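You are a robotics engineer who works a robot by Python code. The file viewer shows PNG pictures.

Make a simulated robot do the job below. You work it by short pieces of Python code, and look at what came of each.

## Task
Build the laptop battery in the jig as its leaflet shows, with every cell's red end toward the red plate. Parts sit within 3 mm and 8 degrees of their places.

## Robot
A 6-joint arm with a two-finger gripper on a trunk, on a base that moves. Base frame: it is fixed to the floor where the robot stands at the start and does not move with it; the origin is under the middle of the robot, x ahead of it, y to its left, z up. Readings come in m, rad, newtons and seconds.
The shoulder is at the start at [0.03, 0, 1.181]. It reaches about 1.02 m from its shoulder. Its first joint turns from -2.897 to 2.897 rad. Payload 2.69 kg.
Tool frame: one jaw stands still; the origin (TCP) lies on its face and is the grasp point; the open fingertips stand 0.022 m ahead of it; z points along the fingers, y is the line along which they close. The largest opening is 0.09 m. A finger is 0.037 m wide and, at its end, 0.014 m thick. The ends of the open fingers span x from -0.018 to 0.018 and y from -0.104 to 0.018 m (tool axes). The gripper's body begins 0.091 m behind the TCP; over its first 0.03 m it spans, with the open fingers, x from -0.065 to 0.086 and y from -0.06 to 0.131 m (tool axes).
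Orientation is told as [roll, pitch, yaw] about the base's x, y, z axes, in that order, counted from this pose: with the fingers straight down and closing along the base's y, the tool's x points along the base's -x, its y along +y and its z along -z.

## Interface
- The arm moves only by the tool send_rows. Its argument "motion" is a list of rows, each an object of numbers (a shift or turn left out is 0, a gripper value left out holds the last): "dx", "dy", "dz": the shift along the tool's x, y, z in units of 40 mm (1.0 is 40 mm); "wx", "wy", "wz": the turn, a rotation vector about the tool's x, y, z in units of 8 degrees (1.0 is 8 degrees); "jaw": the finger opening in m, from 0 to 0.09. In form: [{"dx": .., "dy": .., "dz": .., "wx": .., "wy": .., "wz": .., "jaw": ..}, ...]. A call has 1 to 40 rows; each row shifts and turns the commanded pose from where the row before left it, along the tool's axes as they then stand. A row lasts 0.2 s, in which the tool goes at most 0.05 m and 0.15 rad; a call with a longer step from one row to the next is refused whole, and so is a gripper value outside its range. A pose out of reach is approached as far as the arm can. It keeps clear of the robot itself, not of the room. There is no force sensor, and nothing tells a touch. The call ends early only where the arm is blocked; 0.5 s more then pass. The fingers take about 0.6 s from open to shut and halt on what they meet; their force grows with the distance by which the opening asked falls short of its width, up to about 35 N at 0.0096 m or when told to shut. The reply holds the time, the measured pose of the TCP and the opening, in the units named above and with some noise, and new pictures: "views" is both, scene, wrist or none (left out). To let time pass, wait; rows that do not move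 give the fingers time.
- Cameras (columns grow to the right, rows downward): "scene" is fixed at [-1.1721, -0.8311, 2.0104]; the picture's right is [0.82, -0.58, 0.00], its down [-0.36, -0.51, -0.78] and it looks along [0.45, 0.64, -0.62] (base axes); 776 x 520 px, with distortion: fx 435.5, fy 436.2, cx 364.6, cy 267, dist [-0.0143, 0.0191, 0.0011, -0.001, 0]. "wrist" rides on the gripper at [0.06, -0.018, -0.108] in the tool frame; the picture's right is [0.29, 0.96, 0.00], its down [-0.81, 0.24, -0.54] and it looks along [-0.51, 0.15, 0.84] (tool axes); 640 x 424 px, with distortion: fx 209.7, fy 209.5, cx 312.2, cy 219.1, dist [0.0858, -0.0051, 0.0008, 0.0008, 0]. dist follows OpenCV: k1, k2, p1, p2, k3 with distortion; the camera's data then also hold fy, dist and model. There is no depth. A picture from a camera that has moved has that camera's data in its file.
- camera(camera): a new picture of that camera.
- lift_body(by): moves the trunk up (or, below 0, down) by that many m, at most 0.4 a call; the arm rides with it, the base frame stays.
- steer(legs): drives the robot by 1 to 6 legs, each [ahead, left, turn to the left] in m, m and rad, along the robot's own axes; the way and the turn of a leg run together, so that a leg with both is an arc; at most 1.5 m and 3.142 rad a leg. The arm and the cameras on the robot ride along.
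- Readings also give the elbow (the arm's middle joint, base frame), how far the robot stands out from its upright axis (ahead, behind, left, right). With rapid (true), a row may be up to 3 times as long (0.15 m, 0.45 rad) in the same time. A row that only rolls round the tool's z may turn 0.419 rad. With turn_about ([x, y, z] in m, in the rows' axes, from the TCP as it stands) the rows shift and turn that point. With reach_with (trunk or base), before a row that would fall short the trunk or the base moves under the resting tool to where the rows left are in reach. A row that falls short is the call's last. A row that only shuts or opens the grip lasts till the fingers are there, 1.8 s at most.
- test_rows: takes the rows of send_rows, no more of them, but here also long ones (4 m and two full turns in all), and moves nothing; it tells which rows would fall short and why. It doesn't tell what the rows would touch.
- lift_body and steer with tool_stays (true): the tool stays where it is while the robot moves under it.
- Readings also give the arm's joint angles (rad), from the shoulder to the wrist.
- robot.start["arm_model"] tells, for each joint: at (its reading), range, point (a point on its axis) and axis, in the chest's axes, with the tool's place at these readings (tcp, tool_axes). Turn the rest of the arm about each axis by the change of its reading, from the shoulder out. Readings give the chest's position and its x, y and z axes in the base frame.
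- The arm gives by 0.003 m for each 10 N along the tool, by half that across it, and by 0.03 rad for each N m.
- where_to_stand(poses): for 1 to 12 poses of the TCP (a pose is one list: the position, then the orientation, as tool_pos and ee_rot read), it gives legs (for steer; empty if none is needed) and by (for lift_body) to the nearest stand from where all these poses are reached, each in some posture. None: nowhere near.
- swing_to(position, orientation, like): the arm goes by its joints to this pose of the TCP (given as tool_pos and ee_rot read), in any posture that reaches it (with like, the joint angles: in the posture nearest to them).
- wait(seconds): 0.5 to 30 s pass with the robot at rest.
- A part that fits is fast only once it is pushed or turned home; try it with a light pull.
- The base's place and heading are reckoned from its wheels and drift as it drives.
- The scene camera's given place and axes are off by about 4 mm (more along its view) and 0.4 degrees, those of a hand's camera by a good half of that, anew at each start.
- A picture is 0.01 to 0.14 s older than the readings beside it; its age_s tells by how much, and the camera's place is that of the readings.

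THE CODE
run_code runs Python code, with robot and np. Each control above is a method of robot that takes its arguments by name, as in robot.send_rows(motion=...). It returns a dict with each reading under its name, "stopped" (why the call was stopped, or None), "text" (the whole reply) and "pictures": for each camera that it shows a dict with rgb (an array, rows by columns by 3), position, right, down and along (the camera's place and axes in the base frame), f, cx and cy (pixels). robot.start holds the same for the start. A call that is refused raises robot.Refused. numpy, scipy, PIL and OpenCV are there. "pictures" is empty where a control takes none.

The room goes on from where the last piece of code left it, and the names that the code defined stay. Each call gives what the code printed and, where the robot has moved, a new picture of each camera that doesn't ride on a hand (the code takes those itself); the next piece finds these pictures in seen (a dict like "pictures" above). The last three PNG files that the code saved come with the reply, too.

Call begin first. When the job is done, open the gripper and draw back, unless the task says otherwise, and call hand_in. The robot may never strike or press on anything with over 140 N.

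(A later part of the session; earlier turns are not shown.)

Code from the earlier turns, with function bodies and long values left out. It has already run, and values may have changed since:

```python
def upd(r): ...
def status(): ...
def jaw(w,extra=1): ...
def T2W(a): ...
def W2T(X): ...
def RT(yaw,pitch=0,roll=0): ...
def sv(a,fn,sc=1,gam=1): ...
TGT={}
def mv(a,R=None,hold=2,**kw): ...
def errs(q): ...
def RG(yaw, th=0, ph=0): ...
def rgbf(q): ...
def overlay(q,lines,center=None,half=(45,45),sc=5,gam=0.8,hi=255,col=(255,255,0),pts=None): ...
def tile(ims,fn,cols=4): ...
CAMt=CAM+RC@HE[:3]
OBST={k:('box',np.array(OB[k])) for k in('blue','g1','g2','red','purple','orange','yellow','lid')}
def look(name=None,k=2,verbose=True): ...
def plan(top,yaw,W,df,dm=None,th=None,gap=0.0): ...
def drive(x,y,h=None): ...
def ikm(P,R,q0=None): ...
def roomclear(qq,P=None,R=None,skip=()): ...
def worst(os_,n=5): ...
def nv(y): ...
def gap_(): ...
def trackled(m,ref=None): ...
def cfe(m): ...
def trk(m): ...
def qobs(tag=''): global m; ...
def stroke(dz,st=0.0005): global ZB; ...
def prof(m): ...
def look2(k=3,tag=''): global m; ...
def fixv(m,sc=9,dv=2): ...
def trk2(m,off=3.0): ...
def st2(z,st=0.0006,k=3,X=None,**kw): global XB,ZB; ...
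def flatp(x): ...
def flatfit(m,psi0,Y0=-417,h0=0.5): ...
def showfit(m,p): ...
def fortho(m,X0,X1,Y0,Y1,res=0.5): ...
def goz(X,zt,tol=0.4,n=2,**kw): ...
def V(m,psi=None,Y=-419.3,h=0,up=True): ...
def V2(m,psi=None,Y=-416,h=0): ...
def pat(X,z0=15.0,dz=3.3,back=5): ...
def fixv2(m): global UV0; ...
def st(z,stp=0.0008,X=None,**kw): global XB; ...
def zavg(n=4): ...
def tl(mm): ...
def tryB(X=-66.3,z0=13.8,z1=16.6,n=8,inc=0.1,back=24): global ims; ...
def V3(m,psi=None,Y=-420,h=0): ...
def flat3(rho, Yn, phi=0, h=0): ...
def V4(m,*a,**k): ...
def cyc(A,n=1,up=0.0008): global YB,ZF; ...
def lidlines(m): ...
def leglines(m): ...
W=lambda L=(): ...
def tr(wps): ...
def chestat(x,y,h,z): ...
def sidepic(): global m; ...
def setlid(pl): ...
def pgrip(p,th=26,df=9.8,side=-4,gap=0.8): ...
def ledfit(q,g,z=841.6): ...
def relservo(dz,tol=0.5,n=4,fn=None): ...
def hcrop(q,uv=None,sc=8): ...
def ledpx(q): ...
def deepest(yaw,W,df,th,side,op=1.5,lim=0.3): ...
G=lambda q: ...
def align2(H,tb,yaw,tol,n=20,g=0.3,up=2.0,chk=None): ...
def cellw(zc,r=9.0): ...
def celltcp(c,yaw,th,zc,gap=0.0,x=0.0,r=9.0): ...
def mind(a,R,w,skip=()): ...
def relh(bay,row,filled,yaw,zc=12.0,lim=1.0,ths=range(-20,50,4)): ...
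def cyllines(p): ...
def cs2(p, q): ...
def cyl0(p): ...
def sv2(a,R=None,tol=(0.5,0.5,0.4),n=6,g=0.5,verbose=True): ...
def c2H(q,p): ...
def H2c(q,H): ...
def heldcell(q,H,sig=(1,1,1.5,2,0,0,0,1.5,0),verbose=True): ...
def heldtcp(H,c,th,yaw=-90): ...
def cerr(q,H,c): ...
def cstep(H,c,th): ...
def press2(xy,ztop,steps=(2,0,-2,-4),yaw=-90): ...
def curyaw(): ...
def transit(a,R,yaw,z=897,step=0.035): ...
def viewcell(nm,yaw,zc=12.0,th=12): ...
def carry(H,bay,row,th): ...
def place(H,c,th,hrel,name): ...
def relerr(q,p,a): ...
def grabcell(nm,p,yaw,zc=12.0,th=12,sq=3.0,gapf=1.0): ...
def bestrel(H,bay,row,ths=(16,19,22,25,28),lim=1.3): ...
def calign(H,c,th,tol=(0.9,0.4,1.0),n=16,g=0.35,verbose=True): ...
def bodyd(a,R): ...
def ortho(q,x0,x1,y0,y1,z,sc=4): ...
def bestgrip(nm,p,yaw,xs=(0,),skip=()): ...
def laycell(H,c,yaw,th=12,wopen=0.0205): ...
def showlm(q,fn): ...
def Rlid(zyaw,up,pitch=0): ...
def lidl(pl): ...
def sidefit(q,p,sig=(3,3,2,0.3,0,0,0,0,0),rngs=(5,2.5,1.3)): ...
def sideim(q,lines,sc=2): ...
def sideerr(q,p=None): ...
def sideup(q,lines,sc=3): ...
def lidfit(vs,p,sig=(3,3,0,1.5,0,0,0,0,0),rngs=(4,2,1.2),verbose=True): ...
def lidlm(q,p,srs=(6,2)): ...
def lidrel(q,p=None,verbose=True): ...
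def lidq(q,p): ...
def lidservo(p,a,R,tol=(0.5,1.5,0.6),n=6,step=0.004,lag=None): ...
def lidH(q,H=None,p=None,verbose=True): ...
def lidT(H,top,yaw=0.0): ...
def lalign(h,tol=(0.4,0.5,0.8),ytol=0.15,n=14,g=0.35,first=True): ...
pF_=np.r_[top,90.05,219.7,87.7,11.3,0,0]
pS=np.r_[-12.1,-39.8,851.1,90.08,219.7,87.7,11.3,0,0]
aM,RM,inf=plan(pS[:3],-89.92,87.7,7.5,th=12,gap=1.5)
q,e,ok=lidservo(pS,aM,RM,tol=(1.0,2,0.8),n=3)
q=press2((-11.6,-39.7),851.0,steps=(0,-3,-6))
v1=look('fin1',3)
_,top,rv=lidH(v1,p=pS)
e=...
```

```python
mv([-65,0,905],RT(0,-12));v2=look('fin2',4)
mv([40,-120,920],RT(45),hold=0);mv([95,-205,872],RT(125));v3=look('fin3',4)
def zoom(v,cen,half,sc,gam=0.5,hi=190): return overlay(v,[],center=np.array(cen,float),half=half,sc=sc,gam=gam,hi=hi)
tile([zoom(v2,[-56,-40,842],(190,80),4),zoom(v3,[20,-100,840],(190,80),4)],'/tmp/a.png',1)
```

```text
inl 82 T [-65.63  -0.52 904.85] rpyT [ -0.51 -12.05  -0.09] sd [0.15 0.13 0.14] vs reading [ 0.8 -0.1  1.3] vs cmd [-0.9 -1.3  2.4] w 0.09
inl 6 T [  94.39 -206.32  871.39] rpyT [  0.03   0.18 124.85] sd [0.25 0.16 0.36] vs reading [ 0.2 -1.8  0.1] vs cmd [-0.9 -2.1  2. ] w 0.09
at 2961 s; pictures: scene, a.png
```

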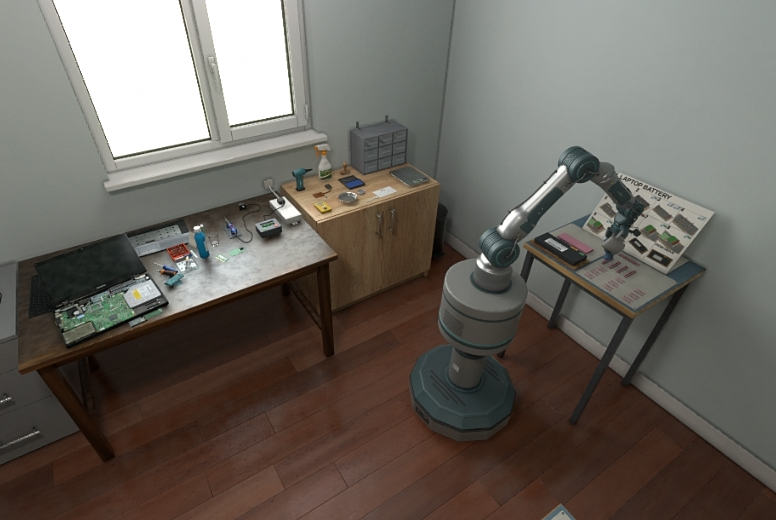

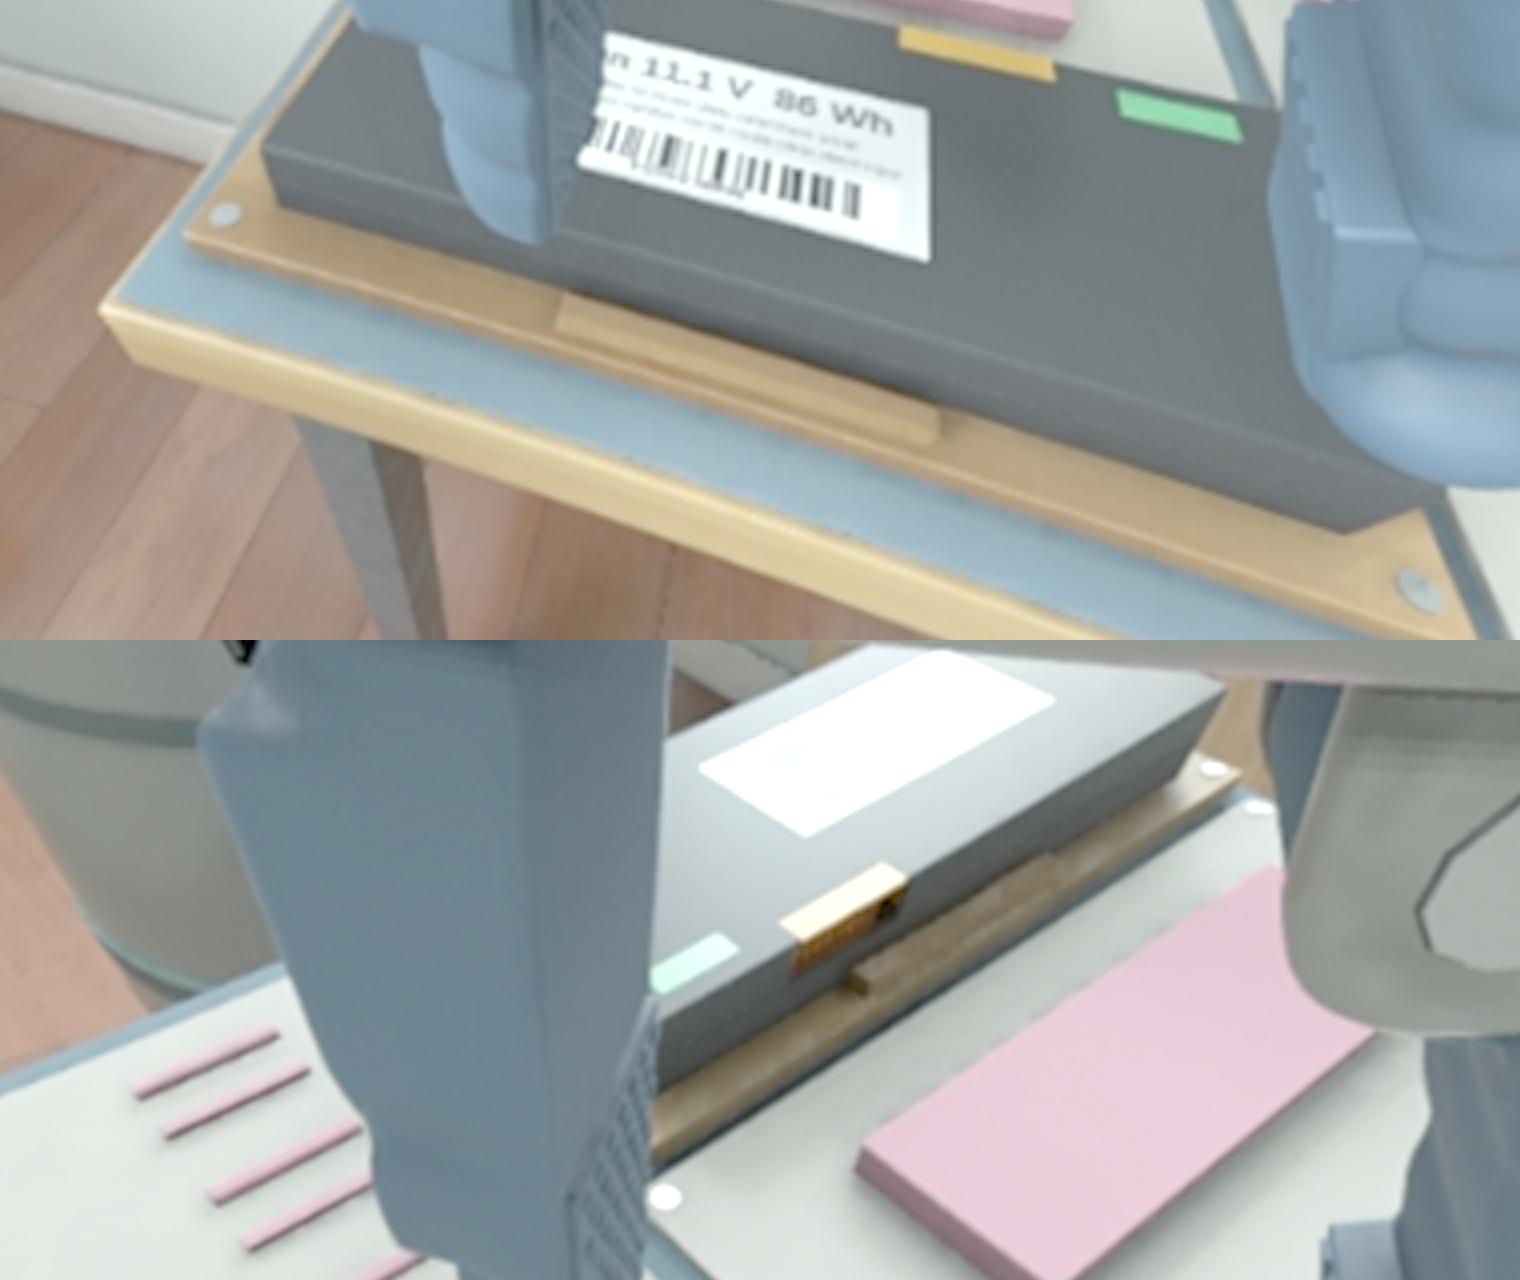

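```python
mv([80,-205,960],RT(110),hold=0);mv([20,-150,1020],RT(45),hold=0);mv([-20,-60,1060],RT(0))
v=look('end',3);sv(rgbf(v)[::-1,::-1],'/tmp/a.png',2,gam=0.8)
drive(-0.12,0.012);upd(robot.wait(seconds=2));status()
```

```text
inl 38 T [ -20.61  -59.39 1060.37] rpyT [-0.35  0.06 -0.15] sd [0.26 0.22 0.25] vs reading [-0.3 -0.   0.7] vs cmd [-0.9 -0.2  2.9] w 0.09
base [-0.117  0.009 -0.016] None
t 2970.6 pos [ 0.3086 -0.0691  1.0602] rpy [-0.4   0.06 -7.1 ] w 0.09 q [ 0.13  0.01  0.    1.94 -0.01  1.19 -0.08]
at 2971 s; pictures: scene, a.png
```

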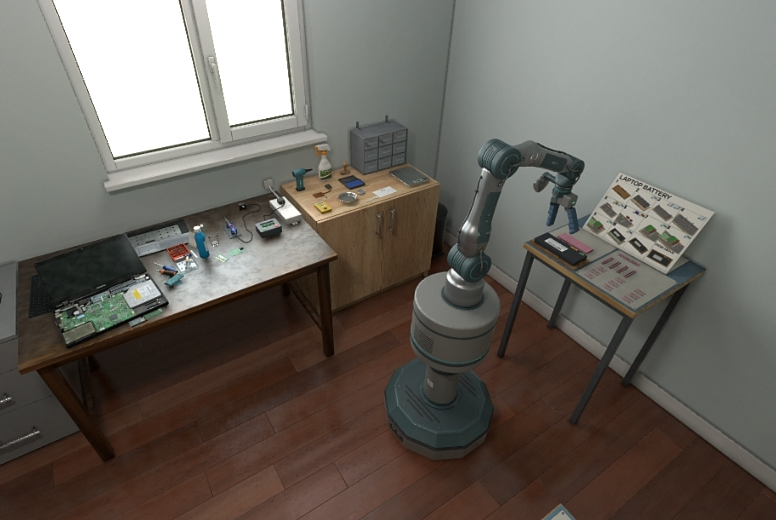

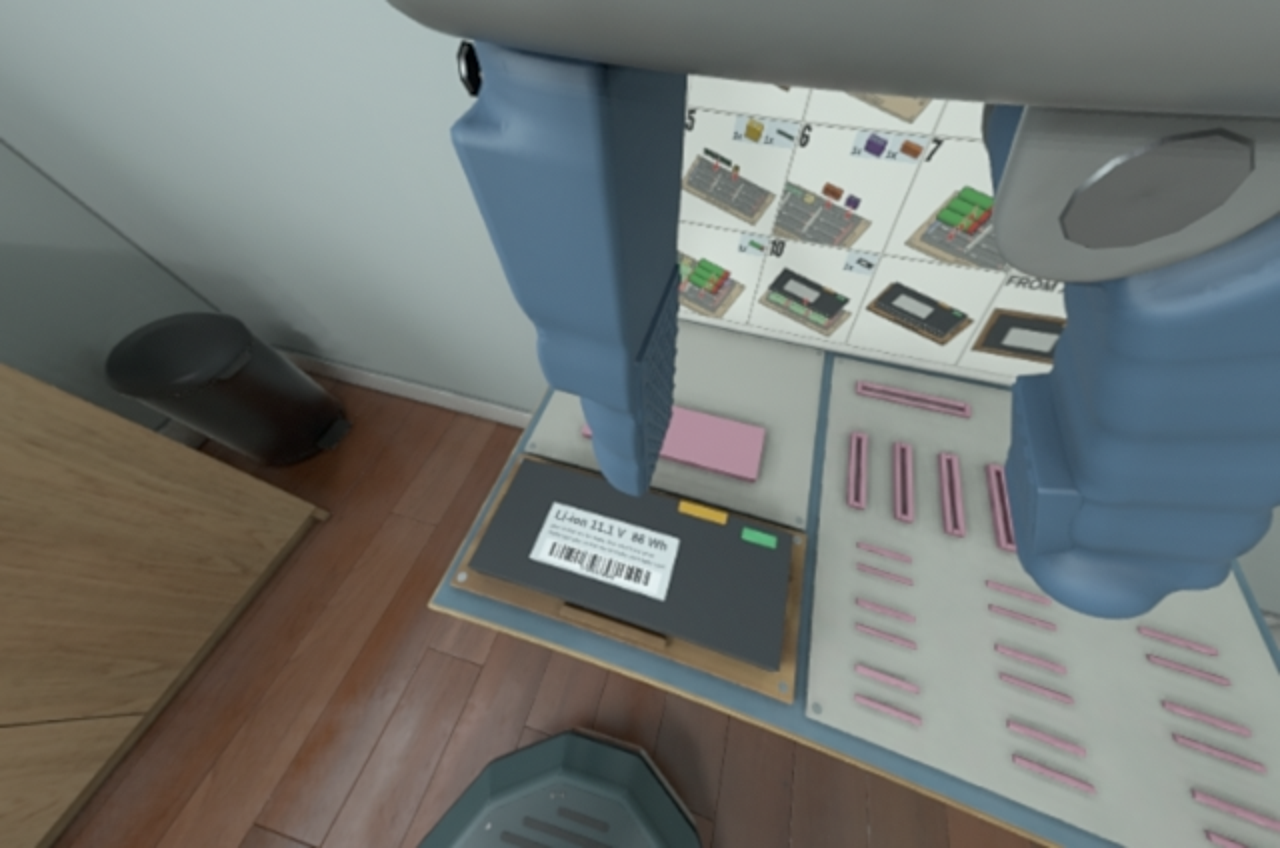

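Request:
hand_in()

```text
Handed in.
```

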